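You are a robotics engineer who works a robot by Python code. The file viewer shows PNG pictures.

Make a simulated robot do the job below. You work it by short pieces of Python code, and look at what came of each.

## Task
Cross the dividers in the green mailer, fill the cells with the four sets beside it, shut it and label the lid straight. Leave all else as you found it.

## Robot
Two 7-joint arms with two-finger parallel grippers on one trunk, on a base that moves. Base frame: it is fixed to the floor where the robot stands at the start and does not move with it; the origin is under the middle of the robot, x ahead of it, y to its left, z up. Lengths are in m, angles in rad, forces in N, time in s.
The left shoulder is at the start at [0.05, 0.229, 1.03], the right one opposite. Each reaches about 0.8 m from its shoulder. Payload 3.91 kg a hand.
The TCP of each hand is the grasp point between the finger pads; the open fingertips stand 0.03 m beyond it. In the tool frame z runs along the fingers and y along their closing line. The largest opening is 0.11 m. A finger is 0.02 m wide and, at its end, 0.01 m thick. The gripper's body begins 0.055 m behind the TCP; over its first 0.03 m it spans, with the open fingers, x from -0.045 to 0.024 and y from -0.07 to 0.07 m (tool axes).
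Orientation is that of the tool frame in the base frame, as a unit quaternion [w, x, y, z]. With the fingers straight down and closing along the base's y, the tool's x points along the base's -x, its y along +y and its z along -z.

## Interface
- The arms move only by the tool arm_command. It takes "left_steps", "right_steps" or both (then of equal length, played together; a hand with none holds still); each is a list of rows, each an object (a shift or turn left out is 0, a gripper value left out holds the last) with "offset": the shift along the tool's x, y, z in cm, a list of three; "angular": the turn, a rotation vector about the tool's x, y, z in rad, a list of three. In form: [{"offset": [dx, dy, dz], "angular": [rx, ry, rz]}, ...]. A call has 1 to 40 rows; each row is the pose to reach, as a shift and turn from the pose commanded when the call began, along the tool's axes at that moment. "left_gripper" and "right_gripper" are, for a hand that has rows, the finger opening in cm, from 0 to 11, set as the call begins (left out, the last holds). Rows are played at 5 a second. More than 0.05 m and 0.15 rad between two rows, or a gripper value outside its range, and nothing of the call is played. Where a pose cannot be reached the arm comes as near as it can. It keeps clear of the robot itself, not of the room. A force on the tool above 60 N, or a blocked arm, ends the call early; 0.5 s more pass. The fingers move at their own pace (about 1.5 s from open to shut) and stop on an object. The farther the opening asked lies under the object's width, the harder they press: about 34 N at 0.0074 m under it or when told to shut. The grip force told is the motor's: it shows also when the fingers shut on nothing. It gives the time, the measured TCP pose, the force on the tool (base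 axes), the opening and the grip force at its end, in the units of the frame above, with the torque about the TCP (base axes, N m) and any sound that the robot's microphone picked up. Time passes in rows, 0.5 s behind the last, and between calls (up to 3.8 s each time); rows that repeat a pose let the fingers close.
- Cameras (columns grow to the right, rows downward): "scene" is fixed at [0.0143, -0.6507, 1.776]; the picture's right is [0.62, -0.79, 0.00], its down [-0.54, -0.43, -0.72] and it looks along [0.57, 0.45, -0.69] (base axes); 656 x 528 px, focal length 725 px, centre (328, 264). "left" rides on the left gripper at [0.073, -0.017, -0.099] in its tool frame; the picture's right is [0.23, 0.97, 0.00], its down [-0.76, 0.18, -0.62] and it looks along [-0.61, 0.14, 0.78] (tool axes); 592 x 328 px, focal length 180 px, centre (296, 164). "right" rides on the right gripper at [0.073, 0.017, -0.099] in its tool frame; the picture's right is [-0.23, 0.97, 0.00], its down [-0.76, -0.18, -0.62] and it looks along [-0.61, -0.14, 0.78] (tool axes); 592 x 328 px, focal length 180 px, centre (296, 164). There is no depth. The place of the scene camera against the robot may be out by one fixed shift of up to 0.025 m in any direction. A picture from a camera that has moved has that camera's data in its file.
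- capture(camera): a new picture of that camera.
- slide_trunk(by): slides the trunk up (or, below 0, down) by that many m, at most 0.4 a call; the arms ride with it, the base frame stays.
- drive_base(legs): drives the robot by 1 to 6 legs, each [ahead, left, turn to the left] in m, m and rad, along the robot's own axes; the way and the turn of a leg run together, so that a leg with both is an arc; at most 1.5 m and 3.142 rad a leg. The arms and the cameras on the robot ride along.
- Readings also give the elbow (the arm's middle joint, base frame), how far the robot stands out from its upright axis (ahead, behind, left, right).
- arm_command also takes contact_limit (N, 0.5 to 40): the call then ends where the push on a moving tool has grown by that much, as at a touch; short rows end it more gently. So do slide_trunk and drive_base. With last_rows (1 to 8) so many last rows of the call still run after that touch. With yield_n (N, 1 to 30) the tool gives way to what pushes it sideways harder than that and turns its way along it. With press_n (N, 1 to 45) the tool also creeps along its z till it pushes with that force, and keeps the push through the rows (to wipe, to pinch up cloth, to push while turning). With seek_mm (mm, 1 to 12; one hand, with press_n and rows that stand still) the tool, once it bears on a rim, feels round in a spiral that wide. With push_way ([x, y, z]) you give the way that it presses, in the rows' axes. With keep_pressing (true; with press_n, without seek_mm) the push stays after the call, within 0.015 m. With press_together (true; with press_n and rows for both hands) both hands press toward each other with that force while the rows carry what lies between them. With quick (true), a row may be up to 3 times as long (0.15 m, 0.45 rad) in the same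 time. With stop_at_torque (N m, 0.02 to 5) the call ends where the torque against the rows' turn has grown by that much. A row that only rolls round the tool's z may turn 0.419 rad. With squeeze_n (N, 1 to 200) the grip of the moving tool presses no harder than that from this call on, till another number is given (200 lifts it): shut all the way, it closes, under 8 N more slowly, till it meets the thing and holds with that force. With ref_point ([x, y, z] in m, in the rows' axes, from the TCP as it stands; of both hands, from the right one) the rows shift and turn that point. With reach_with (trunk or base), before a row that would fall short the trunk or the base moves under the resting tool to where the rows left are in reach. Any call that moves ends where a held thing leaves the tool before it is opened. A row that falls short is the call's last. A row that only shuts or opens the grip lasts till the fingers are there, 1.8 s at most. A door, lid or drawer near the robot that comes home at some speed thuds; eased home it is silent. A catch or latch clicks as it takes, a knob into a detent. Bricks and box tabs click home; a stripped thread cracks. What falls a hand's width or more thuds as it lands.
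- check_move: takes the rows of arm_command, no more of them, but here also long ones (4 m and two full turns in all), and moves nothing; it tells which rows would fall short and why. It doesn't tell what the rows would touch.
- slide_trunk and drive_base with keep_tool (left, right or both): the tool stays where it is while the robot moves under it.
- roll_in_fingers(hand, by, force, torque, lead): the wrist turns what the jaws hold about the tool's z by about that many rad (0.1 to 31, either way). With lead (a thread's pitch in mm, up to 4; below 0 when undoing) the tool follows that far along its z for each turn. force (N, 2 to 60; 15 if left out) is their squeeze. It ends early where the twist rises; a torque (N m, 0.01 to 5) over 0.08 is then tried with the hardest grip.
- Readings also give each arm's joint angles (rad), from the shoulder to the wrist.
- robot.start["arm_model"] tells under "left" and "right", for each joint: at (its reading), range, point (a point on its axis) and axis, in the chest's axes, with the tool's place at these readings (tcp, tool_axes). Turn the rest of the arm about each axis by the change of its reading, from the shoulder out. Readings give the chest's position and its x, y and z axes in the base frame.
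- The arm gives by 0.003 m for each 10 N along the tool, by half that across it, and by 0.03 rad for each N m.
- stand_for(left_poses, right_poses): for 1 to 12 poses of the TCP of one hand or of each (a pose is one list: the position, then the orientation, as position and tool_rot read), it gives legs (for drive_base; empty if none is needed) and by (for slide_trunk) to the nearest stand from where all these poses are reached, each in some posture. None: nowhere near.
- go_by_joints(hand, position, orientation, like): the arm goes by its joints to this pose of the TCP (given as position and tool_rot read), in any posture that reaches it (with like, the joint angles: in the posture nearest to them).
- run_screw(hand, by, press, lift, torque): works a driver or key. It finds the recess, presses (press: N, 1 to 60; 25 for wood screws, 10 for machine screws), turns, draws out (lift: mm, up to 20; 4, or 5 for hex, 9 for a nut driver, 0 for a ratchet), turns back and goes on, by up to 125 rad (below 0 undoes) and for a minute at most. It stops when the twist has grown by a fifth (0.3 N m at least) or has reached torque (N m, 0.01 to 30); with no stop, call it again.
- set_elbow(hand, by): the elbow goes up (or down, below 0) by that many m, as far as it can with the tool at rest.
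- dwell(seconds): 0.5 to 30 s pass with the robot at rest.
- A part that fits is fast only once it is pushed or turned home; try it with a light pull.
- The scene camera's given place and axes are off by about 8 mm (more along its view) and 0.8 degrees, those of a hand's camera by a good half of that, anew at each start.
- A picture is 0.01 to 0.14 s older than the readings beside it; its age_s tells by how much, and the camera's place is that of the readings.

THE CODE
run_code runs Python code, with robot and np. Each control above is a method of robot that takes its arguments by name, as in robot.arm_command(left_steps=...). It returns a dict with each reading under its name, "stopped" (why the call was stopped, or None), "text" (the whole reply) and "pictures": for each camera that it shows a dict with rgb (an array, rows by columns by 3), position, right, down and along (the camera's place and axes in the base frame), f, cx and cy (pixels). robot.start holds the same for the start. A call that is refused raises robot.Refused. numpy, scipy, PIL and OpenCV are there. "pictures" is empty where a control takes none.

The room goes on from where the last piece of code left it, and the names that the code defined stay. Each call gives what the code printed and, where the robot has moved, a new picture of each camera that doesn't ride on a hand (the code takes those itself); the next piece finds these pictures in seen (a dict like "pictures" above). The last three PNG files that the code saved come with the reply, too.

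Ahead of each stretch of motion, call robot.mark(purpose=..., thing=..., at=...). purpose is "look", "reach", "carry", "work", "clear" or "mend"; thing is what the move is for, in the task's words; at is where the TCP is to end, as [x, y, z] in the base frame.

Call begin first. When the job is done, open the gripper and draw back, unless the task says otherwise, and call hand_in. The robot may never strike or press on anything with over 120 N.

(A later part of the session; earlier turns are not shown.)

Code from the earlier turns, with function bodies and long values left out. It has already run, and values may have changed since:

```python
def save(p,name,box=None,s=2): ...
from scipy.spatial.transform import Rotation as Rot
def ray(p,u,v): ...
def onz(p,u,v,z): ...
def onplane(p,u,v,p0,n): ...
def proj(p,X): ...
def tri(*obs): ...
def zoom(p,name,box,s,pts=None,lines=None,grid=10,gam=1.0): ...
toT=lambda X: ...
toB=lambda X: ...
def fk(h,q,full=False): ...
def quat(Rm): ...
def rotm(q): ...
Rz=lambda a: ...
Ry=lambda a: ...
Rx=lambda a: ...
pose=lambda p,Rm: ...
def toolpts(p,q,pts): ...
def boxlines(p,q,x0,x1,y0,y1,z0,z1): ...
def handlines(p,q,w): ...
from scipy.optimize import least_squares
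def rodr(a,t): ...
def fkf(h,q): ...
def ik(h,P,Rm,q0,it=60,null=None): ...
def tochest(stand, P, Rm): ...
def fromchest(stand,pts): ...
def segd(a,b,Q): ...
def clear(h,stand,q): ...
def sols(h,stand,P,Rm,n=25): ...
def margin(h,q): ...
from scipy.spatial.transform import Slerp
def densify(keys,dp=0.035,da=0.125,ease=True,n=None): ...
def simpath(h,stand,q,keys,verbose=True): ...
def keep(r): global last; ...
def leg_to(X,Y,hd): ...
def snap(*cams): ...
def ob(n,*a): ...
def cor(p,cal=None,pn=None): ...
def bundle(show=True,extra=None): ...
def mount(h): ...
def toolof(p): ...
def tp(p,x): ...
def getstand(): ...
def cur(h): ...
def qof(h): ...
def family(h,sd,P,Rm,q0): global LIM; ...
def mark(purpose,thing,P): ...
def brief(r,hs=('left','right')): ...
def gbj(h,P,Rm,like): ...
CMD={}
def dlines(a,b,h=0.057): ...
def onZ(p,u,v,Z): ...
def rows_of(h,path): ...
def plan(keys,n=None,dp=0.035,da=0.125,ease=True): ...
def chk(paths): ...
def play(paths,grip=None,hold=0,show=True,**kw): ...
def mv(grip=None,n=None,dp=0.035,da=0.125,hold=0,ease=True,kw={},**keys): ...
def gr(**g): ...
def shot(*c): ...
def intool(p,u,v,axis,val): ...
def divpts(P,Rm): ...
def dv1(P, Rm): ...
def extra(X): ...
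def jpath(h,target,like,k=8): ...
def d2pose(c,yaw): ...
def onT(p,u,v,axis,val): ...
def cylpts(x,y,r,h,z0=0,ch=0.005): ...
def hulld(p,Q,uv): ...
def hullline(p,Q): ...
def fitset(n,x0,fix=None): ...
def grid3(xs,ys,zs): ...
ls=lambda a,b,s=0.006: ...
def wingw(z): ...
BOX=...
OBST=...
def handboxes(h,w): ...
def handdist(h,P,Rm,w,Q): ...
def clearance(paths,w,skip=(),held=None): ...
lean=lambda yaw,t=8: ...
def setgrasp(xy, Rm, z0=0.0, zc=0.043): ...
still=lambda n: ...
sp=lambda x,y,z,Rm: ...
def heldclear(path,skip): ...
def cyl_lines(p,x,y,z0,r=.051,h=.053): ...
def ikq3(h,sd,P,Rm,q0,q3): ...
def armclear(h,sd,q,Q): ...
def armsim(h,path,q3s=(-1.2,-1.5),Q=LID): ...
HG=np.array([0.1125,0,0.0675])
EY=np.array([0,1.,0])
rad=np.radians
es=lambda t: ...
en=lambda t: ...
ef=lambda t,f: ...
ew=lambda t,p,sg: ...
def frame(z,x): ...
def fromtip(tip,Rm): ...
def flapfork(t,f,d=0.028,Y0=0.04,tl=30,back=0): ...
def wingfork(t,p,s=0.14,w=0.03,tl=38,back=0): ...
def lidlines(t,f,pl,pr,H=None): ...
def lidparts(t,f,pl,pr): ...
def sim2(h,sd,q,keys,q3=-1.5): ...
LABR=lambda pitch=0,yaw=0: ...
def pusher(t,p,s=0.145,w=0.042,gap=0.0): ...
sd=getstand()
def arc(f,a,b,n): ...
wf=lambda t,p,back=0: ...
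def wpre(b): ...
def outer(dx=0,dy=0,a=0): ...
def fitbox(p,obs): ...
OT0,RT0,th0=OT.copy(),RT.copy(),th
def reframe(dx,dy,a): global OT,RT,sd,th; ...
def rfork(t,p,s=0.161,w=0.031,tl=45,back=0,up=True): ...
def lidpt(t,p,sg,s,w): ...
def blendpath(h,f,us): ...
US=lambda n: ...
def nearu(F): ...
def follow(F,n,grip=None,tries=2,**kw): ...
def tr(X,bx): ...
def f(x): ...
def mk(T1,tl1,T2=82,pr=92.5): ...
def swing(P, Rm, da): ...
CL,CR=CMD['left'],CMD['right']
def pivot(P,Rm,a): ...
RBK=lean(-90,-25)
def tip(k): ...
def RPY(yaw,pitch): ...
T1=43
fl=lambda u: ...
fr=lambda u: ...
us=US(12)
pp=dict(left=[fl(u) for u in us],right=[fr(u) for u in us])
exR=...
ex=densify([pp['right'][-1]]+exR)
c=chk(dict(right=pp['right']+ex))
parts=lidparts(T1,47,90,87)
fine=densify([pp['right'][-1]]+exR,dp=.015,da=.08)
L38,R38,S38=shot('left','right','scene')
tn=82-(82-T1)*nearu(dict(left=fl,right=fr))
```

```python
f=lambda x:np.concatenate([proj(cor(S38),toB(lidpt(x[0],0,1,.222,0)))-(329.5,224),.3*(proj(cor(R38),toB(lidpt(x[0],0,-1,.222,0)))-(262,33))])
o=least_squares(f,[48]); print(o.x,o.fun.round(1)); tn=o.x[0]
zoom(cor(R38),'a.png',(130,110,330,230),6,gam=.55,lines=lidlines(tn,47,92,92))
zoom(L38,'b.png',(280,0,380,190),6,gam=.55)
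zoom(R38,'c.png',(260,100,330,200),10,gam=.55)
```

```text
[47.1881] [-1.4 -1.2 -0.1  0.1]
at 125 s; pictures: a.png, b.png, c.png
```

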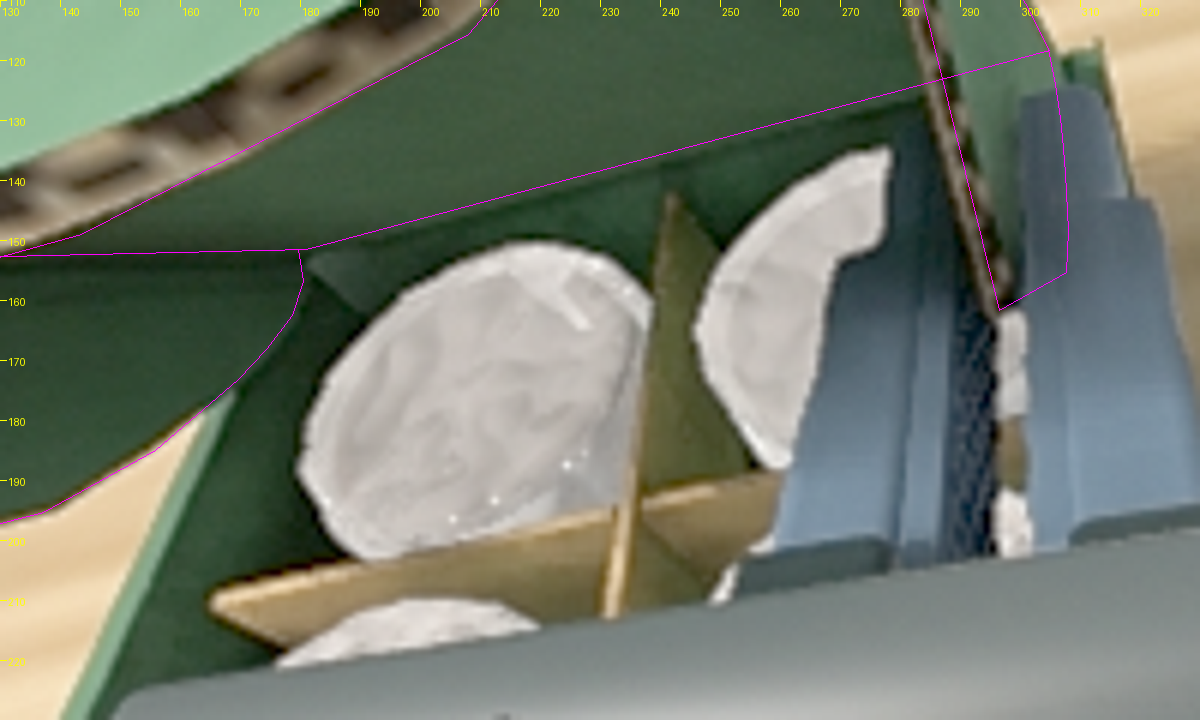

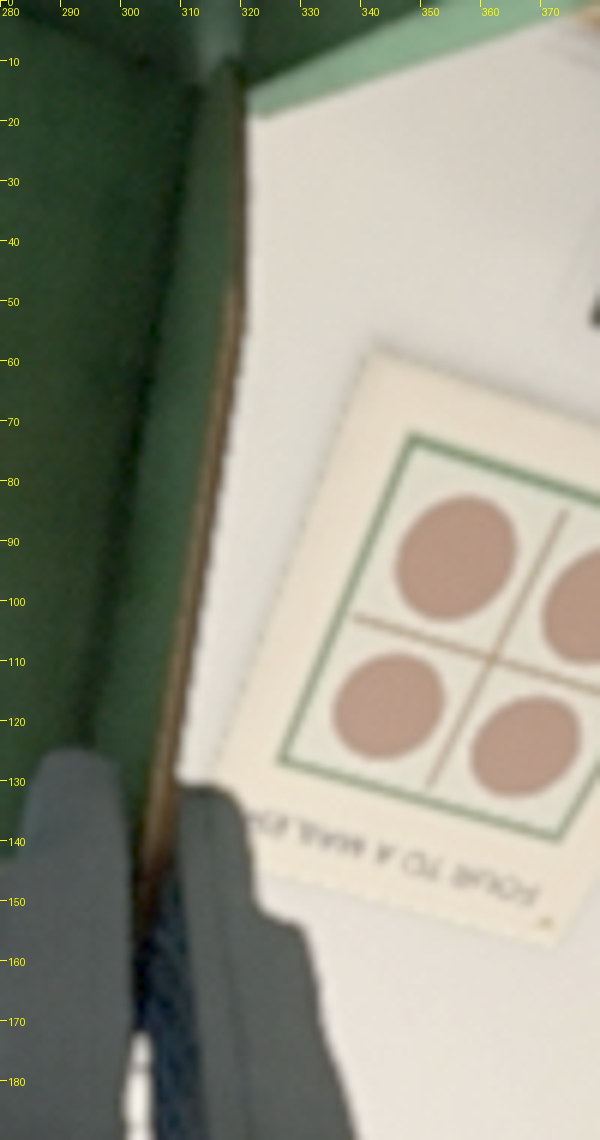

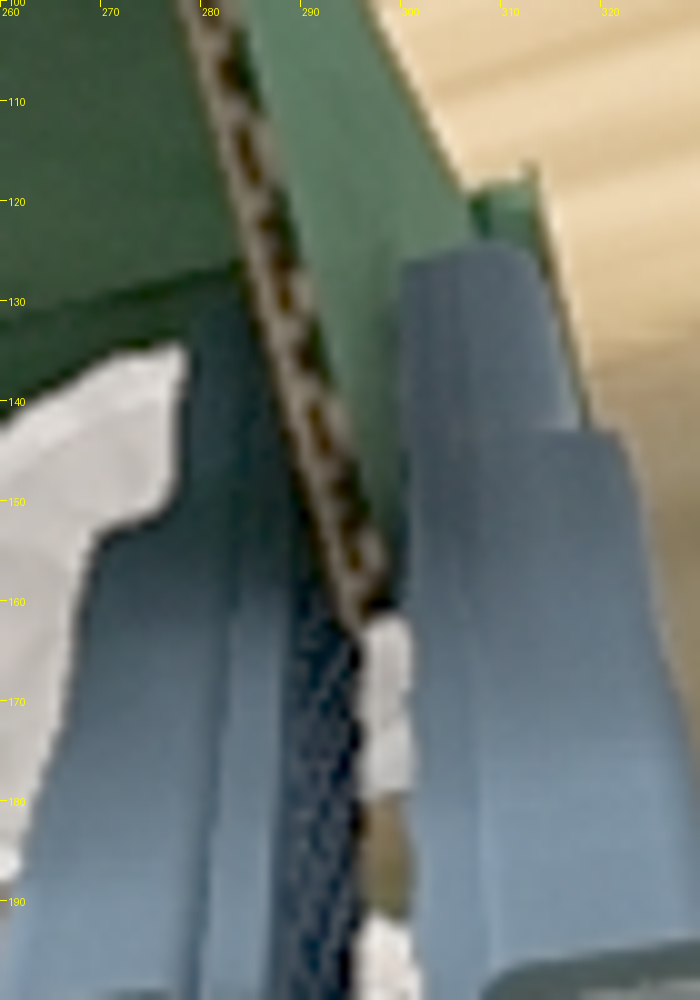

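```python
mark('work','left side flap of the mailer lid',CMD['left'][0])
r=play(dict(left=[CMD['left']]),grip=dict(left=0.12),hold=2)
mark('clear','right side flap of the mailer lid',CMD['right'][0])
r=play(dict(left=[CMD['left']],right=[CMD['right']]),grip=dict(right=2.2),hold=2)
L39,R39,S39=shot('left','right','scene')
zoom(cor(R39),'a.png',(130,20,370,230),5,gam=.6,lines=lidlines(tn,47,92,90))
zoom(cor(L39),'b.png',(250,0,400,210),5,gam=.6,lines=lidlines(tn,47,92,92))
print(r['text'])
```

```text
left dP mm [-0.1  0.3  0.4] dR [ 0.004 -0.001 -0.006]
t 126.4 stopped: None
left P [-0.054   0.113   0.1603] z [ 0.997  0.043 -0.07 ] x [-0.067 -0.052 -0.996] F [ 0.3 -0.6  2. ] T [ 0.1   0.01 -0.16] w 0.0021 ff 33.2 
    q [ 0.99  0.76 -1.87  2.19 -0.71 -1.53  1.89] elb [-0.28  0.39  0.27]
  >> left_mean force: [0.26, -0.25, 0.71]
  >> right_mean force: [0.13, -1.82, -0.11]
  >> left joints allow a turn about the tool's z of: [5.411, -2.094]
chestZ 0.4036
left dP mm [-0.1  0.4  0.4] dR [ 0.006 -0.002 -0.004]
right dP mm [-0.2  0.4 -1.3] dR [-0.001 -0.003  0.002]
t 127.3 stopped: None
left P [-0.054   0.1131  0.1603] z [ 0.997  0.045 -0.069] x [-0.066 -0.051 -0.997] F [-0.5 -1.6  0.9] T [ 0.14  0.02 -0.18] w 0.0021 ff 33.8 
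    q [ 0.99  0.76 -1.87  2.19 -0.71 -1.53  1.88] elb [-0.28  0.39  0.27]
right P [-0.0528 -0.1157  0.1611] z [ 0.975 -0.025 -0.222] x [ 0.221 -0.038  0.974] F [ 0.6  0.1 -0.4] T [-0.02  0.   -0.01] w 0.0215 ff 0.2 
    q [ 1.69  0.05 -2.49  2.19 -2.86  1.94  2.66] elb [-0.1  -0.26  0.42]
  >> left_mean force: [0.04, -1.62, 0.92]
  >> right_mean force: [-0.08, -0.38, 0.06]
  >> left joints allow a turn about the tool's z of: [5.411, -2.094]
  >> right joints allow a turn about the tool's z of: [0.349, -5.76]
chestZ 0.4036
t: 127.3
left_position: [0.7139, -0.0912, 0.9403]
left_tool_rot: [0.676, 0.066, 0.728, -0.094]
left_ft_force: [-0.9, -1.4, 0.9]
left_mean force: [0.04, -1.62, 0.92]
left_torque: [0.14, -0.02, -0.18]
left_gripper_width: 0.0021
left_finger_force: 33.8
left_joint angles: [0.99, 0.761, -1.868, 2.187, -0.712, -1.534, 1.885]
left_elbow: [0.5743, 0.2341, 1.0495]
right_position: [0.6532, -0.3118, 0.9411]
right_tool_rot: [0.083, 0.771, -0.129, 0.618]
right_ft_force: [0.6, -0.1, -0.4]
right_mean force: [-0.08, -0.38, 0.06]
right_torque: [-0.02, 0.01, -0.01]
right_gripper_width: 0.0215
right_finger_force: 0.2
right_joint angles: [1.691, 0.052, -2.494, 2.19, -2.861, 1.939, 2.66]
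right_elbow: [0.5692, -0.437, 1.2032]
left joints allow a turn about the tool's z of: [5.411, -2.094]
right joints allow a turn about the tool's z of: [0.349, -5.76]
trunk travel left (down, up): [-0.404, 0.099]
robot x, y, heading: [0.2557, -0.1449, -0.18]
stands out: [0.471, 0.295, 0.494, 0.303]
chest position: [0.2565, -0.1441, 1.1836]
chest axes: [[0.9844, -0.176, 0.0001], [0.176, 0.9844, 0.0003], [-0.0001, -0.0002, 1.0]]
at 127 s; pictures: scene, a.png, b.png
```

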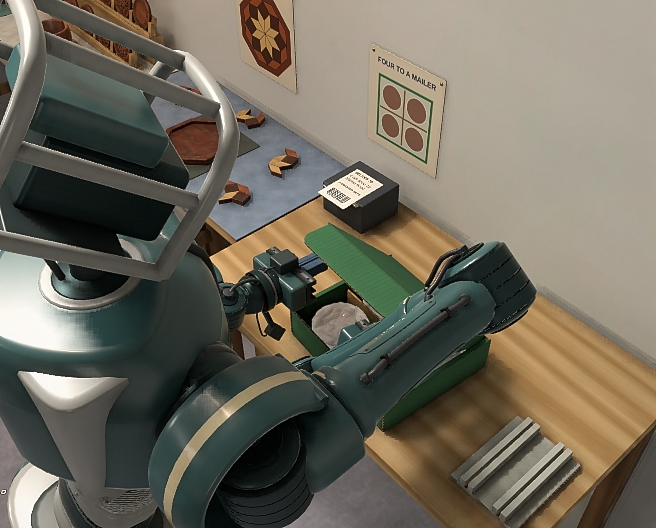

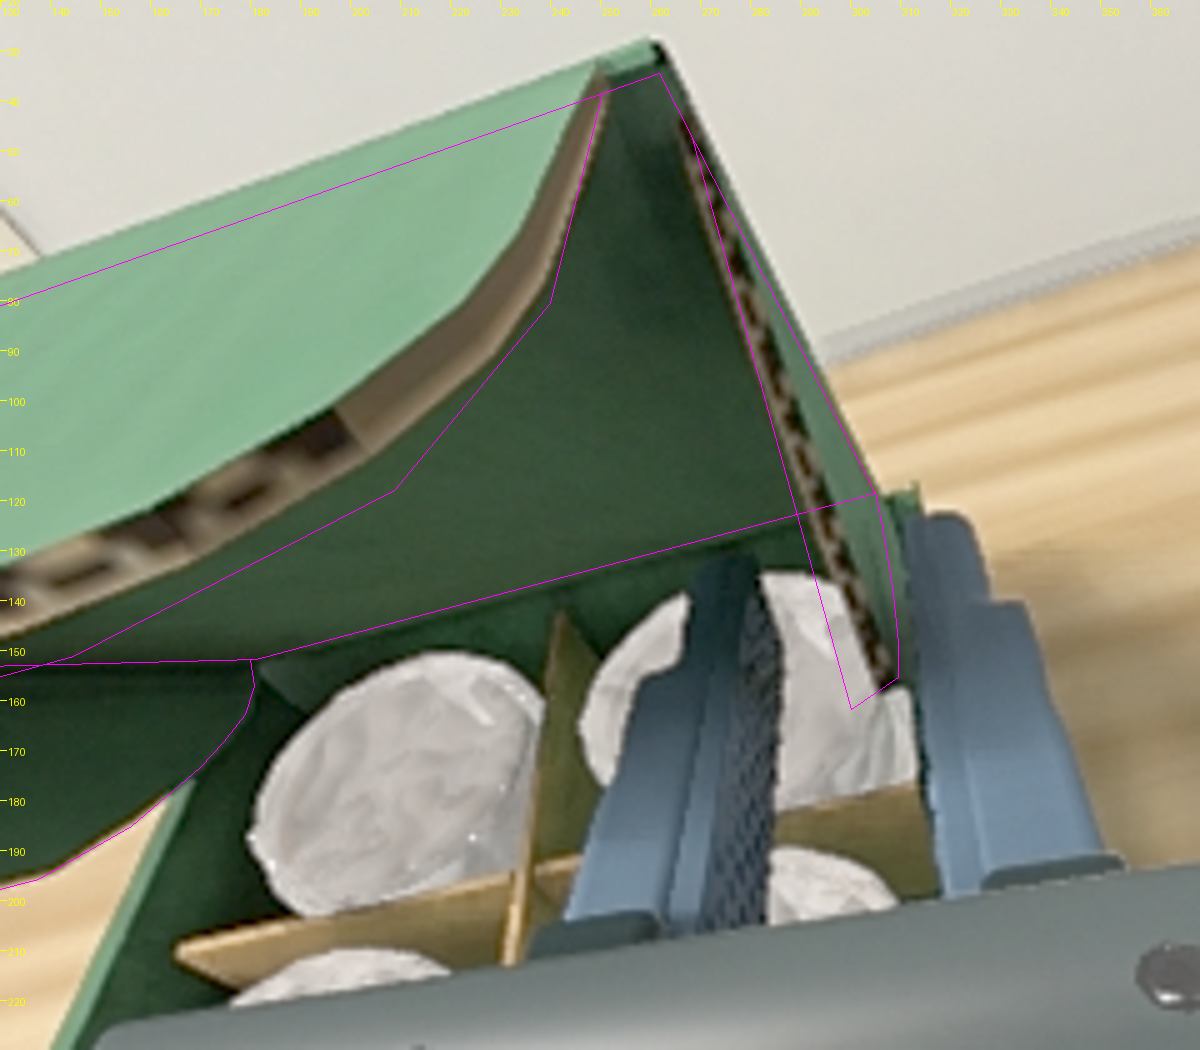

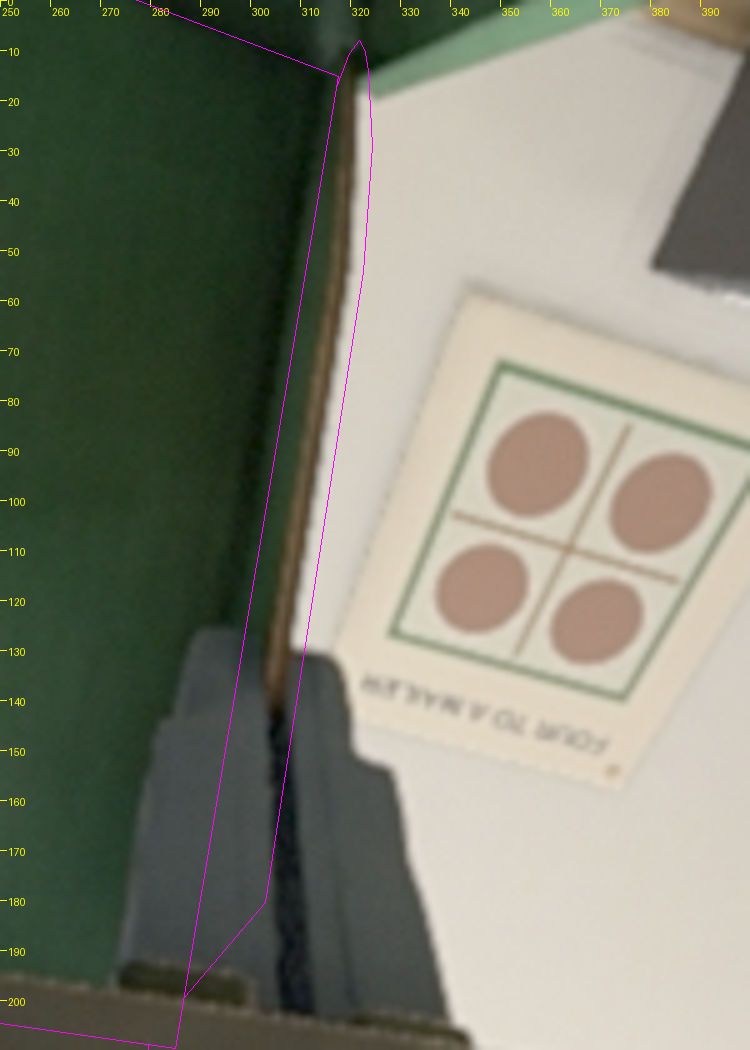

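```python
tn=47.7
exR=[fromtip([-0.037,-0.119,0.112],RPY(-1,30)),fromtip([-0.040,-0.160,0.095],RPY(-3,44)),fromtip([-0.005,-0.185,0.095],RPY(8,60)),fromtip([0.085,-0.178,0.09],RPY(48,70)),fromtip([0.158,-0.12,0.07],RBK),fromtip([0.152,-0.028,0.046],RBK)]
pp=plan(dict(right=exR))
c=chk(pp)
parts=lidparts(tn,47,90,86.5); parts['box']=BOX; parts.pop('wl'); parts['rack']=OBST['rack']; parts['wall']=OBST['wall']
fine=densify([CMD['right']]+exR,dp=.015,da=.08)
for k,Q in parts.items(): print(k,[round(1000*float(handdist('right',P,Rm,.022,Q))) for P,Rm in fine])
Qall=np.vstack([parts['panel'],parts['flap'],parts['wr']])
armsim('right',pp['right'],(-1.4,-2.2),Qall)
```

```text
check 23 rows: every row is in reach
panel [39, 51, 62, 65, 54, 49, 51, 55, 59, 48, 35, 28, 25, 24, 22, 21, 22, 24, 27, 32, 37, 37, 35, 32, 29, 27, 26, 26, 25, 24, 24, 21, 19, 17, 15, 13, 12]
flap [37, 35, 30, 24, 22, 31, 37, 32, 27, 24, 26, 27, 29, 31, 34, 41, 48, 57, 65, 75, 84, 93, 102, 111, 120, 129, 136, 143, 147, 148, 146, 145, 145, 145, 140, 136, 135]
wr [6, 7, 9, 15, 19, 22, 25, 20, 10, 6, 12, 14, 15, 16, 18, 20, 21, 24, 27, 32, 37, 37, 35, 32, 29, 27, 26, 26, 27, 26, 25, 22, 26, 28, 26, 32, 36]
box [62, 58, 47, 38, 32, 25, 22, 25, 32, 38, 42, 43, 43, 43, 42, 42, 41, 40, 39, 39, 38, 36, 33, 29, 24, 21, 21, 22, 23, 24, 23, 21, 19, 17, 15, 13, 12]
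rack [149, 145, 139, 133, 125, 109, 94, 87, 81, 77, 75, 75, 74, 74, 74, 73, 73, 72, 72, 73, 76, 81, 88, 94, 100, 106, 113, 119, 124, 128, 132, 135, 139, 145, 153, 161, 165]
wall [352, 356, 359, 361, 362, 363, 365, 364, 359, 345, 323, 304, 289, 273, 258, 243, 229, 215, 203, 191, 181, 173, 164, 155, 147, 140, 135, 127, 122, 119, 119, 118, 117, 117, 117, 118, 118]
-1.4 [88, None, None, None, None, 77, 74, 74, 78, 83, 87, 96, 109, 123, 135, 146, 153, 153, 138, 120, 92, 63, 50]
-2.2 [88, 90, 89, 87, 81, 77, 74, 74, 78, 83, 87, 96, 109, 123, 135, 146, 154, 159, 147, 129, 101, 72, 59]
at 127 s; pictures: scene
```

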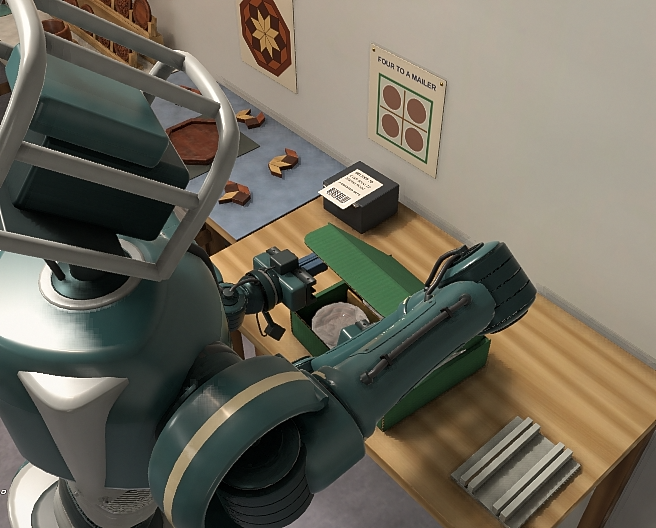

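```python
exR=[fromtip([-0.040,-0.120,0.112],RPY(-1,29)),fromtip([-0.046,-0.166,0.094],RPY(-3,43)),fromtip([-0.008,-0.192,0.092],RPY(8,60)),fromtip([0.088,-0.182,0.088],RPY(48,70)),fromtip([0.162,-0.12,0.07],RBK),fromtip([0.154,-0.028,0.046],RBK)]
pp=plan(dict(right=exR),da=.115)
c=chk(pp)
fine=densify([CMD['right']]+exR,dp=.015,da=.08)
mn={k:min(round(1000*float(handdist('right',P,Rm,.022,Q))) for P,Rm in fine[2:]) for k,Q in parts.items()}; print(mn)
if 'every row' in c['text'] and min(mn.values())>=9:
    mark('reach','back wall of the mailer',exR[-1][0])
    r=play(pp)
    L40,R40,S40=shot('left','right','scene')
    zoom(cor(S40),'a.png',(270,180,580,450),3.5,lines=lidlines(tn,47,92,87)+outer())
    zoom(cor(R40),'b.png',(0,0,592,328),2,lines=lidlines(tn,47,92,87)+outer())
```

```text
check 25 rows: every row is in reach
{'panel': 15, 'flap': 26, 'wr': 11, 'box': 15, 'rack': 68, 'wall': 113}
right dP mm [-2.   1.4 -1.5] dR [-0.002  0.005  0.002]
t 132.7 stopped: None
right P [ 0.152  -0.0393  0.0717] z [-0.005  0.42  -0.907] x [0.001 0.907 0.42 ] F [1.2 0.4 0.2] T [-0.04  0.04 -0.02] w 0.0215 ff 0.0 
    q [ 1.32 -0.   -1.72  0.37 -1.1   1.12 -1.25] elb [-0.11 -0.24  0.33]
  >> right joints allow a turn about the tool's z of: [4.189, -1.745]
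chestZ 0.4064
at 133 s; pictures: scene, a.png, b.png
```

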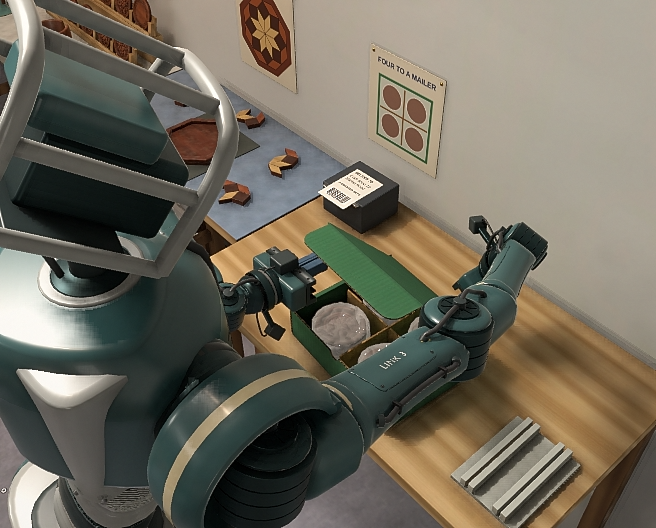

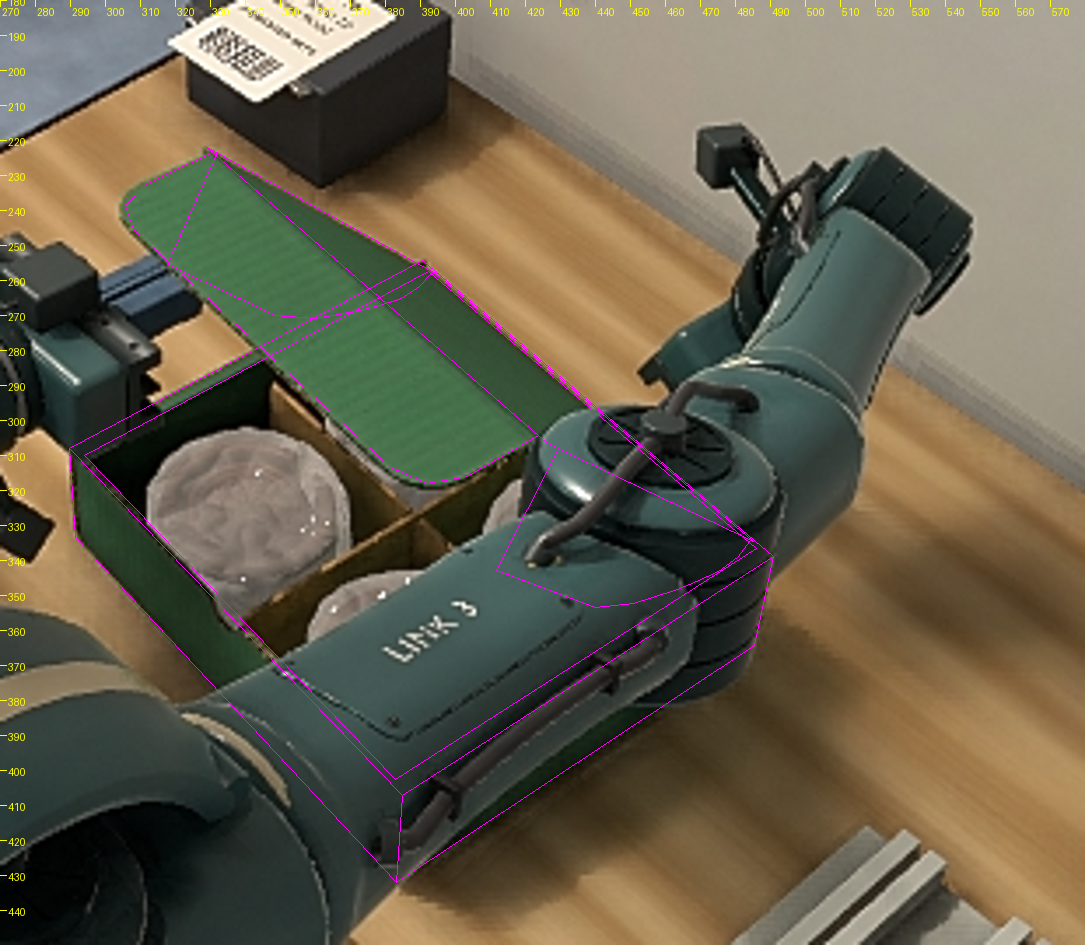

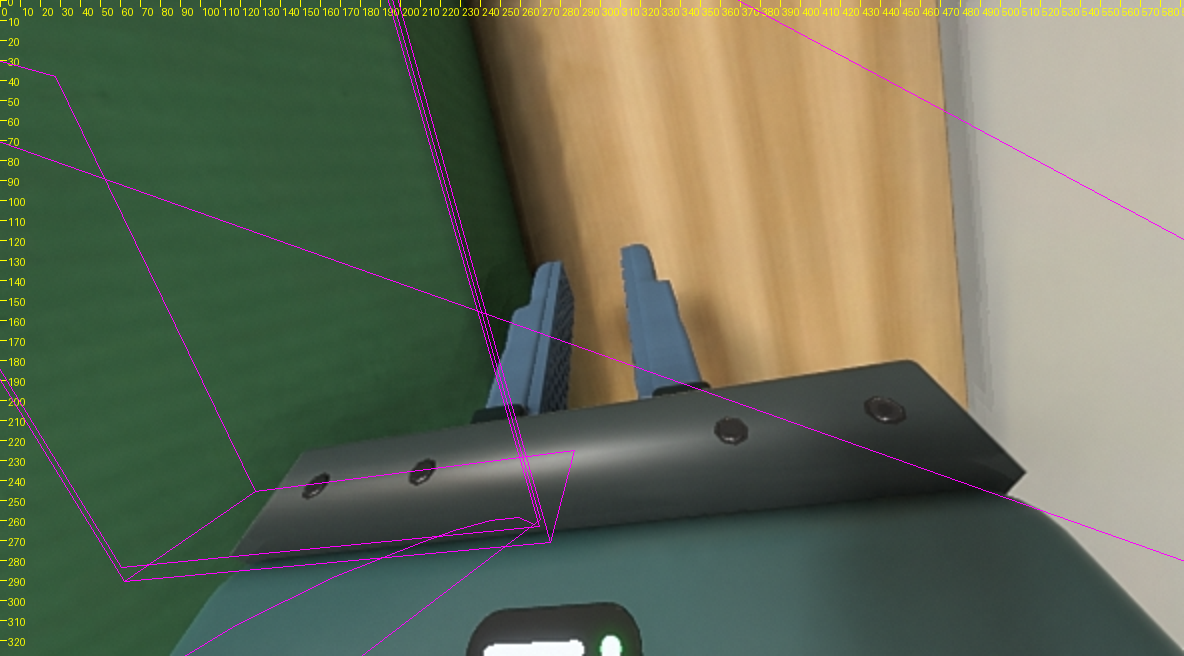

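```python
CL=CMD['left']; T1=38
fl=lambda u:swing(*CL,(tn-T1)*u)
us=US(6)
BK=fromtip([0.1315,-0.028,0.038],RBK)
PR0_=CMD['right'][0]
pp=dict(left=[fl(u) for u in us],right=[(PR0_+(BK[0]-PR0_)*u**1.5,RBK) for u in us])
edge=[toT(OT0+RT0@np.array([-.164,y,0])) for y in (-.1,.1,.3)]; print(edge)
TAB=np.array([toT(OT0+RT0@np.array([x,y,0])) for x in ls(-.164,.1,.008) for y in ls(-.2,.42,.008)])
print('cam-table',handdist('left',*pp['left'][-1],.003,TAB))
for u,k in zip(us,pp['right']): print(round(1000*handdist('right',*k,0,lidparts(tn+(T1-tn)*u,47,90,90)['panel']),1),end=' ')
c=chk(pp)
if 'every row' in c['text']:
    mark('work','lid of the mailer',pp['left'][-1][0])
    r=play(pp,grip=dict(right=0),contact_limit=7)
    L41,R41,S41=shot('left','right','scene')
    zoom(cor(S41),'a.png',(270,180,580,450),3.5,lines=lidlines(T1,47,92,87)+outer())
    zoom(cor(R41),'b.png',(0,0,592,328),2,lines=outer())
    zoom(cor(L41),'c.png',(0,0,592,328),2,gam=.6)
```

```text
[array([-0.1475, -0.1253,  0.    ]), array([-0.164,  0.074,  0.   ]), array([-0.1806,  0.2733,  0.    ])]
cam-table 0.016697913228715652
20.0 18.6 16.3 12.0 6.0 3.0 check 6 rows: every row is in reach
left dP mm [-1.4 -0.6  1.2] dR [ 0.001 -0.003 -0.004]
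right dP mm [-0.3 -0.7 -1.8] dR [-0.002  0.002  0.001]
t 134.7 stopped: None
left P [-0.0684  0.1121  0.1318] z [0.994 0.045 0.101] x [ 0.103 -0.056 -0.993] F [-0.9  0.3  2. ] T [ 0.1  -0.07  0.01] w 0.0021 ff 34.4 
    q [ 0.87  0.7  -1.93  2.02 -1.   -1.6   2.02] elb [-0.28  0.37  0.24]
right P [ 0.1312 -0.0414  0.0634] z [-0.002  0.421 -0.907] x [0.    0.907 0.421] F [ 0.6 -0.2  0.7] T [-0.   -0.02  0.01] w 0.0 ff 26.4 
    q [ 1.34  0.13 -1.76  0.67 -1.14  1.02 -1.09] elb [-0.11 -0.28  0.33]
  >> left joints allow a turn about the tool's z of: [5.411, -1.047]
  >> right joints allow a turn about the tool's z of: [4.189, -1.92]
chestZ 0.4064
at 135 s; pictures: scene, a.png, b.png, c.png
```

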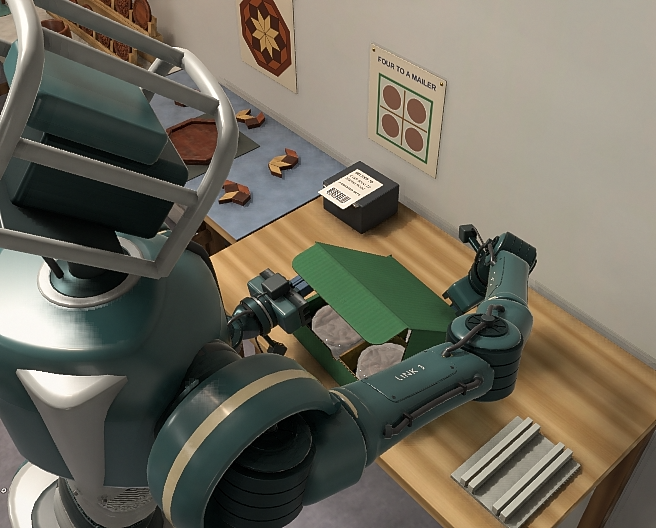

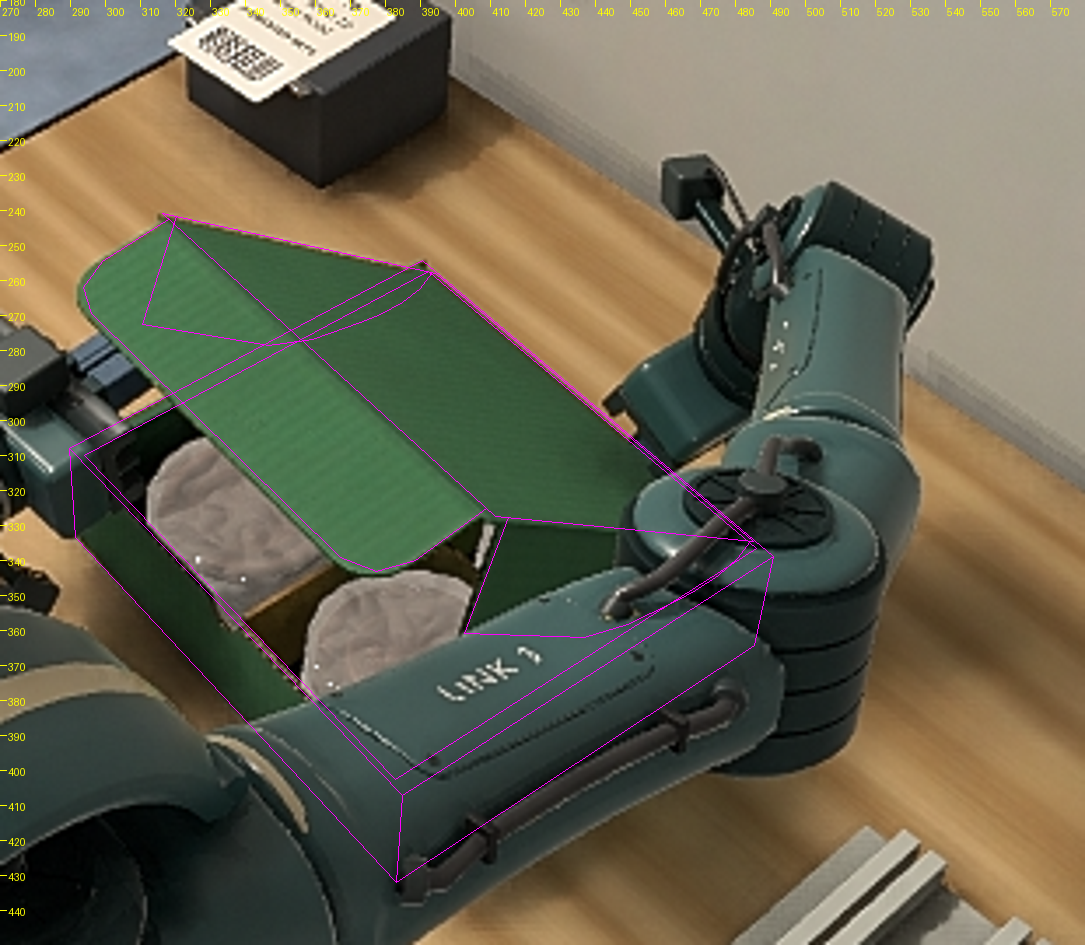

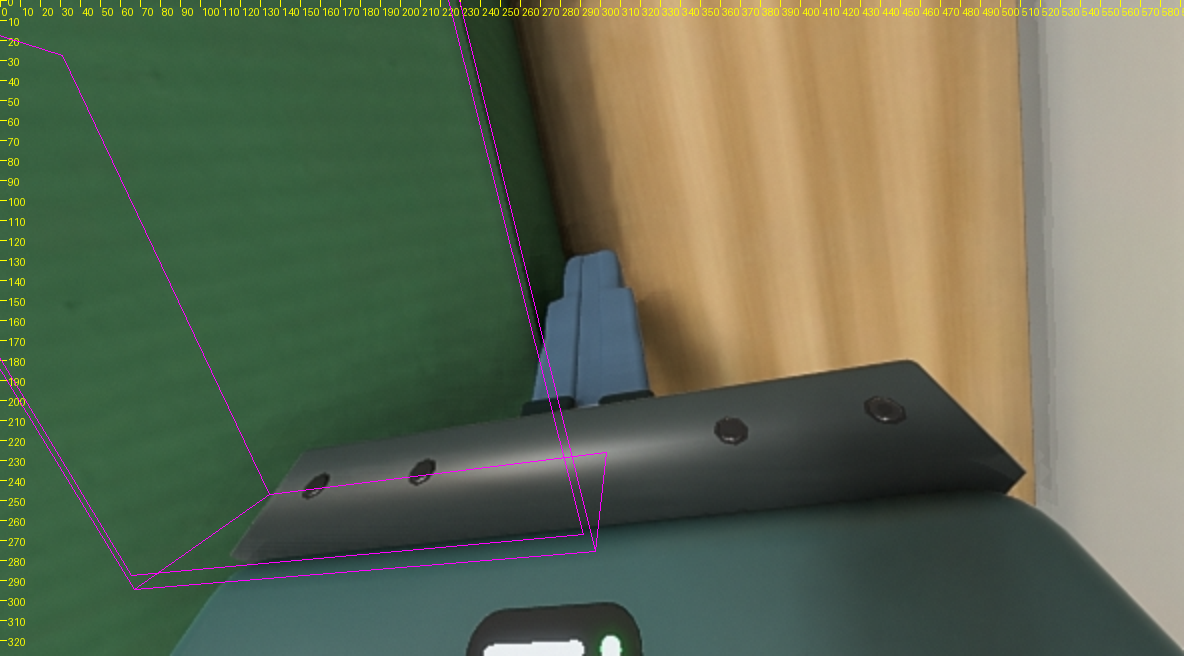

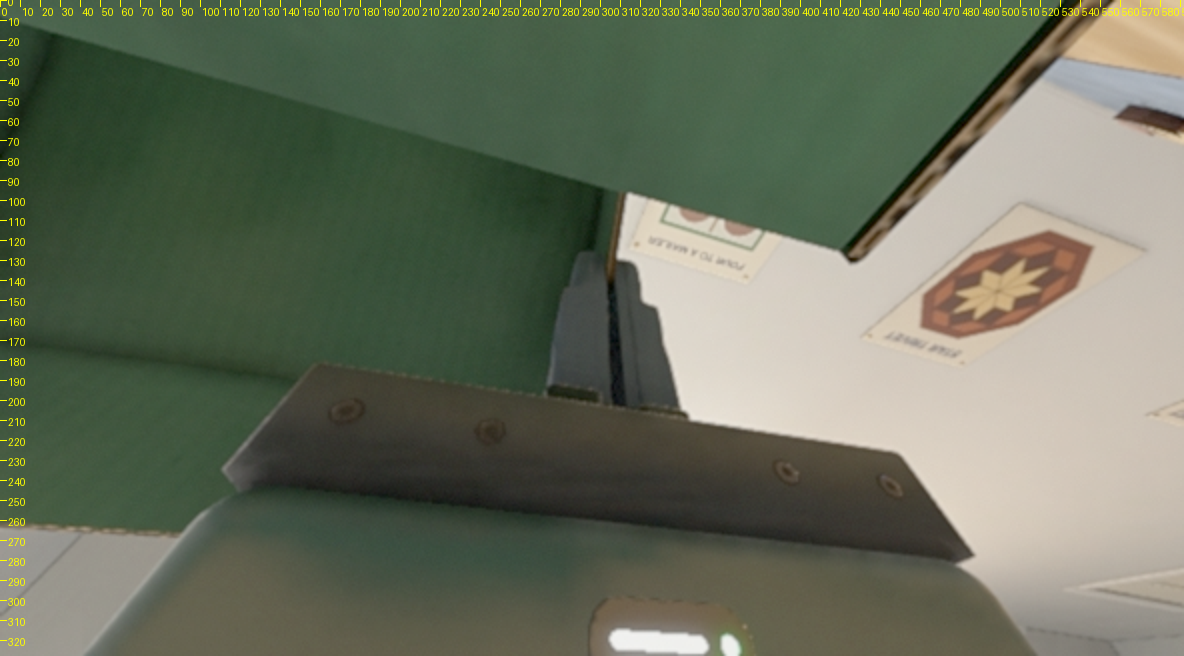

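```python
def SR(al): return frame(np.array([np.cos(rad(al)),0,-np.sin(rad(al))]),EY)
print((SR(20)-LABR(20,0)).round(3))
OO=0.048; DD=0.043; Y0=0.003
def nflap(t,f): return ef(t,f-90)
def strad(t,f,al,d=DD,gap=0.0):
    Rm=SR(al); y=Rm[:,1]; n=nflap(t,f)
    lift=max(0,0.0105*(y@n))            # outer corner of the finger touches first
    Lp=HG+.222*es(t)+d*ef(t,f)+(0.0015+lift+gap)*n+Y0*EY
    return fromtip(Lp+OO/2*y,Rm)
def upgap(k,t):
    U=tip(k)+OO/2*k[1][:,1]; return round(1000*((U-HG)@-en(t)-.0015),1),round(1000*(.222-(U-HG)@es(t)),1)
for f in (47,60,75,90,104): print(f,tip(strad(38,f,63)).round(4),upgap(strad(38,f,63),38))
print(tip(strad(14.2,104,39.2)),upgap(strad(14.2,104,39.2),14.2))
Pl,Rl=CMD['left']; tl_=tip(CMD['left'])
hov=strad(38,47,63,gap=.022)
mid=lambda u:Slerp([0,1],Rot.from_matrix([Rl,hov[1]]))(u).as_matrix()
exL=[fromtip(tl_+[-.045,0.002,0.004],Ry(6)@Rl),fromtip([-.135,.112,.155],mid(.25)),fromtip([-.158,.075,.205],mid(.6)),fromtip([-.125,.02,.238],mid(.92)),hov]
pp=plan(dict(left=exL))
ph1=[strad(38,47+57*u,63) for u in US(7)]; ph2=[strad(38-23.8*u,104,63-23.8*u) for u in US(7)]
c=chk(dict(left=pp['left']+[strad(38,47,63)]+ph1+ph2))
sim2('left',sd,qof('left'),[(str(i),k) for i,k in enumerate(exL+[ph1[-1],ph2[-1]])],-1.5)
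parts=lidparts(39,47,88,88); parts['box']=BOX; parts['table']=TAB; parts.pop('wr')
fine=densify([CMD['left']]+exL,dp=.015,da=.08)
for k,Q in parts.items(): print(k,[round(1000*float(handdist('left',P,Rm,OO,Q))) for P,Rm in fine])
```

```text
[[ 0. -0.  0.]
 [ 0. -0.  0.]
 [ 0.  0.  0.]]
47 [-0.0843  0.003   0.213 ] (np.float64(13.8), np.float64(-12.5))
60 [-0.0818  0.003   0.2012] (np.float64(6.0), np.float64(-3.3))
75 [-0.0763  0.003   0.1904] (np.float64(0.9), np.float64(7.7))
90 [-0.0687  0.003   0.1821] (np.float64(-1.0), np.float64(18.8))
104 [-0.0599  0.003   0.1764] (np.float64(-0.1), np.float64(29.2))
[-0.0892  0.003   0.0976] (np.float64(-0.1), np.float64(29.2))
check 33 rows: left hand would fall short: row 7, 8, 9, 10, 11, 12, 13, 14, 15, 16, 17, 18, 19, 20, 21, 22, 23, 24, 25, 26, 27, 28 (row 7: joint 4 at its end (1 is at the shoulder); short by 0.014 m and 0.122 rad; another posture of the arm reaches the last pose; with reach_with the robot looks for a place from which the rows are in reach)
0        err 0.000 [ 0.66  0.81 -1.76  2.21 -1.03 -1.54  1.85] elb [-0.33  0.39  0.22] wr [-0.3   0.11  0.14]
1        err 0.000 [ 0.46  1.06 -1.6   2.48 -1.01 -1.25  1.38] elb [-0.4   0.44  0.25] wr [-0.35  0.15  0.19]
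2        err 0.161 [ 0.79  1.05 -1.37  2.51  0.06 -1.48  0.5 ] elb [-0.35  0.44  0.29] wr [-0.26  0.15  0.28]
3        err 0.148 [ 1.54  0.52 -1.45  2.43  1.07 -1.71  0.28] elb [-0.19  0.33  0.4 ] wr [-0.24  0.04  0.42]
4        err 0.000 [ 1.65  0.42 -1.54  2.2   1.2  -1.63  0.1 ] elb [-0.17  0.3   0.43] wr [-0.19  0.    0.43]
5        err 0.000 [ 1.58  0.41 -1.69  2.11  1.05 -1.49  0.08] elb [-0.17  0.3   0.4 ] wr [-0.16  0.    0.37]
6        err 0.000 [ 1.25  0.36 -1.97  2.24  0.18 -1.7   0.35] elb [-0.18  0.29  0.3 ] wr [-0.26  0.    0.24]
panel [38, 47, 54, 61, 68, 73, 76, 78, 79, 78, 76, 75, 74, 75, 76, 77, 78, 79, 80, 79, 77, 75, 72, 69, 65, 61, 54, 47, 41, 39]
flap [34, 42, 50, 48, 47, 47, 46, 45, 44, 40, 36, 32, 28, 25, 25, 27, 29, 30, 32, 34, 37, 40, 44, 45, 42, 38, 32, 26, 21, 20]
wl [18, 20, 21, 25, 31, 39, 47, 54, 59, 62, 65, 69, 72, 76, 79, 83, 86, 89, 91, 93, 95, 97, 99, 102, 105, 108, 110, 112, 113, 114]
box [38, 50, 57, 61, 63, 63, 65, 69, 74, 78, 83, 90, 97, 104, 111, 118, 125, 131, 136, 141, 146, 150, 153, 156, 158, 158, 156, 154, 153, 152]
table [20, 28, 42, 56, 70, 83, 96, 107, 117, 127, 139, 145, 150, 156, 162, 168, 174, 180, 185, 191, 197, 203, 209, 213, 217, 219, 220, 220, 219, 219]
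at 135 s; pictures: scene
```

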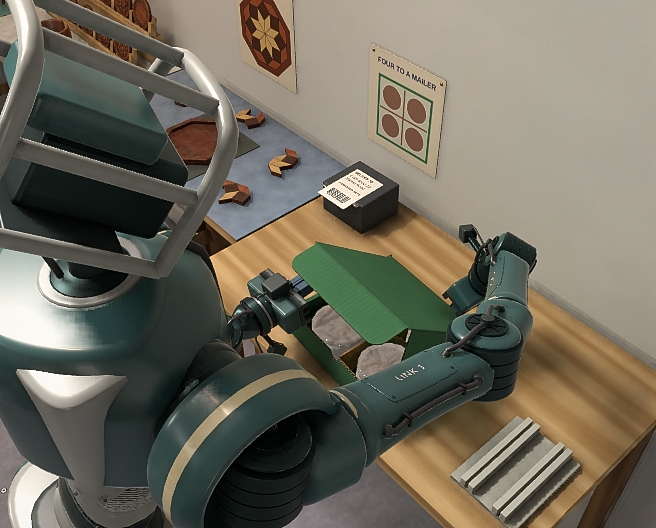

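```python
exL=[fromtip([-.086,.117,.128],Ry(9)@Rl),fromtip([-.092,.162,.140],mid(.22)),fromtip([-.082,.165,.205],mid(.58)),fromtip([-.085,.105,.250],mid(.88)),hov]
pp=plan(dict(left=exL))
c=chk(dict(left=pp['left']+[strad(38,47,63)]+ph1+ph2))
sim2('left',sd,qof('left'),[(str(i),k) for i,k in enumerate(exL+[ph1[-1],ph2[-1]])],-1.5)
fine=densify([CMD['left']]+exL,dp=.015,da=.08)
parts['disp']=OBST['disp']
for k,Q in parts.items(): print(k,[round(1000*float(handdist('left',P,Rm,OO,Q))) for P,Rm in fine])
print(len(pp['left']))
```

```text
check 35 rows: left hand would fall short: row 9, 10, 11, 12, 13, 14, 15, 16, 17, 18, 19, 20, 21, 22 (row 9: joint 4 at its end (1 is at the shoulder); short by 0.006 m and 0.035 rad; another posture of the arm reaches the last pose; with reach_with the robot looks for a place from which the rows are in reach)
0        err 0.000 [ 0.66  0.82 -1.76  2.22 -0.99 -1.53  1.84] elb [-0.34  0.39  0.22] wr [-0.31  0.11  0.14]
1        err 0.000 [ 0.55  1.17 -1.57  2.33 -1.01 -1.1   1.64] elb [-0.4   0.45  0.28] wr [-0.31  0.19  0.17]
2        err 0.027 [ 1.03  1.38 -1.4   2.51  0.31 -0.89  0.47] elb [-0.41  0.47  0.37] wr [-0.25  0.23  0.32]
3        err 0.029 [ 1.52  0.91 -1.4   2.44  1.08 -1.48  0.  ] elb [-0.27  0.42  0.4 ] wr [-0.21  0.13  0.43]
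4        err 0.000 [ 1.7   0.42 -1.59  2.2   1.22 -1.59  0.12] elb [-0.17  0.3   0.44] wr [-0.19  0.    0.43]
5        err 0.000 [ 1.6   0.41 -1.71  2.11  1.06 -1.47  0.09] elb [-0.17  0.3   0.41] wr [-0.16  0.    0.37]
6        err 0.000 [ 1.26  0.35 -1.98  2.24  0.19 -1.7   0.37] elb [-0.18  0.28  0.31] wr [-0.26  0.    0.24]
panel [40, 54, 63, 68, 71, 72, 73, 74, 74, 72, 68, 64, 58, 53, 48, 45, 43, 43, 42, 41, 42, 45, 49, 52, 54, 54, 53, 52, 51, 48, 45, 41, 39]
flap [35, 47, 56, 56, 57, 58, 59, 60, 60, 57, 53, 48, 42, 37, 33, 29, 27, 26, 23, 20, 20, 23, 27, 29, 30, 30, 30, 30, 29, 27, 25, 22, 20]
wl [18, 20, 23, 27, 25, 19, 20, 23, 26, 27, 27, 27, 29, 32, 35, 38, 42, 46, 48, 50, 51, 55, 58, 62, 62, 62, 65, 70, 78, 88, 99, 110, 114]
box [39, 51, 51, 51, 52, 52, 52, 54, 56, 59, 64, 70, 78, 86, 95, 103, 111, 118, 125, 133, 141, 149, 156, 161, 163, 163, 163, 163, 162, 160, 157, 154, 152]
table [20, 30, 47, 57, 59, 62, 65, 69, 74, 83, 93, 105, 119, 133, 149, 166, 176, 183, 190, 199, 208, 216, 223, 228, 230, 230, 230, 230, 229, 227, 224, 221, 219]
disp [220, 234, 246, 250, 247, 241, 236, 233, 233, 233, 234, 235, 237, 239, 242, 245, 249, 253, 259, 266, 275, 284, 294, 302, 309, 315, 322, 329, 338, 347, 357, 365, 368]
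20
at 135 s; pictures: scene
```

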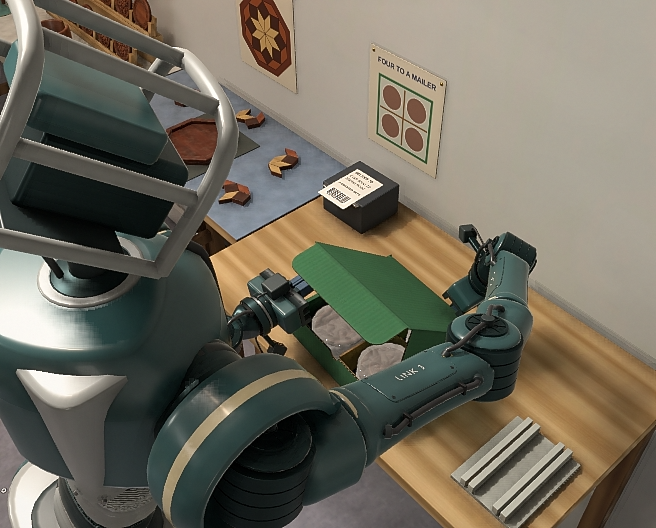

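```python
exL=[fromtip([-.086,.117,.128],Ry(9)@Rl),fromtip([-.082,.172,.135],mid(.2)),fromtip([-.040,.185,.195],mid(.55)),fromtip([-.052,.125,.252],mid(.87)),hov]
pp=plan(dict(left=exL))
c=chk(dict(left=pp['left']+[strad(38,47,63)]+ph1+ph2))
sim2('left',sd,qof('left'),[(str(i),k) for i,k in enumerate(exL)],-1.5)
fine=densify([CMD['left']]+exL,dp=.015,da=.08)
for k,Q in parts.items(): print(k,[round(1000*float(handdist('left',P,Rm,OO,Q))) for P,Rm in fine])
print(len(pp['left']))
```

```text
check 35 rows: every row is in reach
0        err 0.000 [ 0.66  0.82 -1.76  2.22 -0.99 -1.53  1.84] elb [-0.34  0.39  0.22] wr [-0.31  0.11  0.14]
1        err 0.000 [ 0.59  1.16 -1.6   2.28 -1.04 -1.11  1.72] elb [-0.4   0.45  0.29] wr [-0.3   0.2   0.16]
2        err 0.000 [ 1.08  1.35 -1.46  2.4   0.28 -0.75  0.51] elb [-0.4   0.47  0.36] wr [-0.22  0.24  0.31]
3        err 0.000 [ 1.54  0.96 -1.43  2.33  1.1  -1.39 -0.11] elb [-0.28  0.43  0.4 ] wr [-0.18  0.15  0.43]
4        err 0.000 [ 1.7   0.42 -1.59  2.2   1.22 -1.59  0.12] elb [-0.17  0.3   0.44] wr [-0.19  0.    0.43]
panel [41, 55, 64, 68, 69, 70, 72, 74, 73, 70, 64, 58, 52, 47, 43, 42, 41, 39, 34, 28, 25, 26, 29, 32, 33, 34, 35, 37, 39, 42, 44, 44, 41, 39]
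flap [36, 48, 56, 56, 58, 60, 63, 67, 67, 65, 61, 56, 52, 49, 48, 47, 46, 44, 39, 33, 29, 27, 28, 30, 29, 28, 28, 28, 28, 27, 26, 24, 21, 20]
wl [18, 20, 24, 27, 21, 13, 16, 22, 24, 24, 25, 28, 30, 33, 35, 37, 38, 37, 35, 32, 32, 34, 39, 42, 42, 43, 47, 54, 64, 75, 86, 98, 109, 114]
box [39, 51, 51, 52, 51, 50, 50, 52, 54, 58, 65, 72, 80, 89, 97, 106, 113, 121, 129, 138, 146, 154, 160, 164, 164, 165, 166, 165, 164, 162, 160, 157, 154, 152]
table [20, 31, 48, 56, 56, 56, 56, 57, 63, 70, 79, 91, 105, 122, 139, 157, 172, 181, 191, 201, 211, 220, 227, 231, 231, 232, 232, 231, 230, 229, 227, 224, 221, 219]
disp [220, 236, 247, 249, 242, 233, 224, 219, 216, 212, 208, 204, 202, 201, 202, 205, 210, 218, 227, 238, 249, 260, 271, 279, 285, 292, 300, 309, 319, 330, 341, 354, 364, 368]
20
at 135 s; pictures: scene
```

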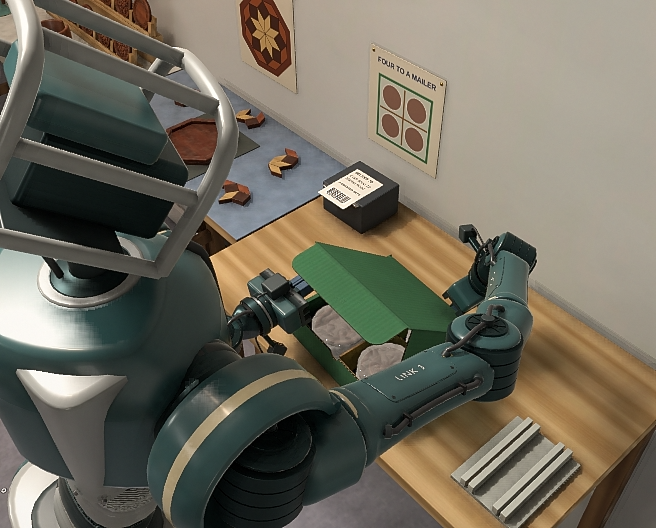

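```python
mark('clear','left side flap of the mailer lid',CMD['left'][0])
r=gr(left=OO*100)
S42,R42=shot('scene','right')
zoom(cor(S42),'a.png',(270,200,520,420),4.5,lines=lidlines(38,47,88,88)+outer())
print(r['right_ft_force'])
```

```text
left dP mm [-0.4 -0.5  1.1] dR [-0.006  0.    -0.001]
t 135.7 stopped: None
left P [-0.0675  0.1123  0.1317] z [0.994 0.048 0.097] x [ 0.1   -0.063 -0.993] F [-1.2  0.1  0.1] T [-0.    0.04  0.  ] w 0.0477 ff 0.1 
    q [ 0.87  0.7  -1.93  2.02 -0.99 -1.6   2.02] elb [-0.28  0.37  0.24]
  >> left_mean force: [-0.15, 0.56, 0.82]
  >> right_mean force: [1.37, -0.11, 0.28]
  >> left joints allow a turn about the tool's z of: [5.411, -1.047]
chestZ 0.4064
[2.5, 0.5, 0.1]
at 136 s; pictures: scene, a.png
```

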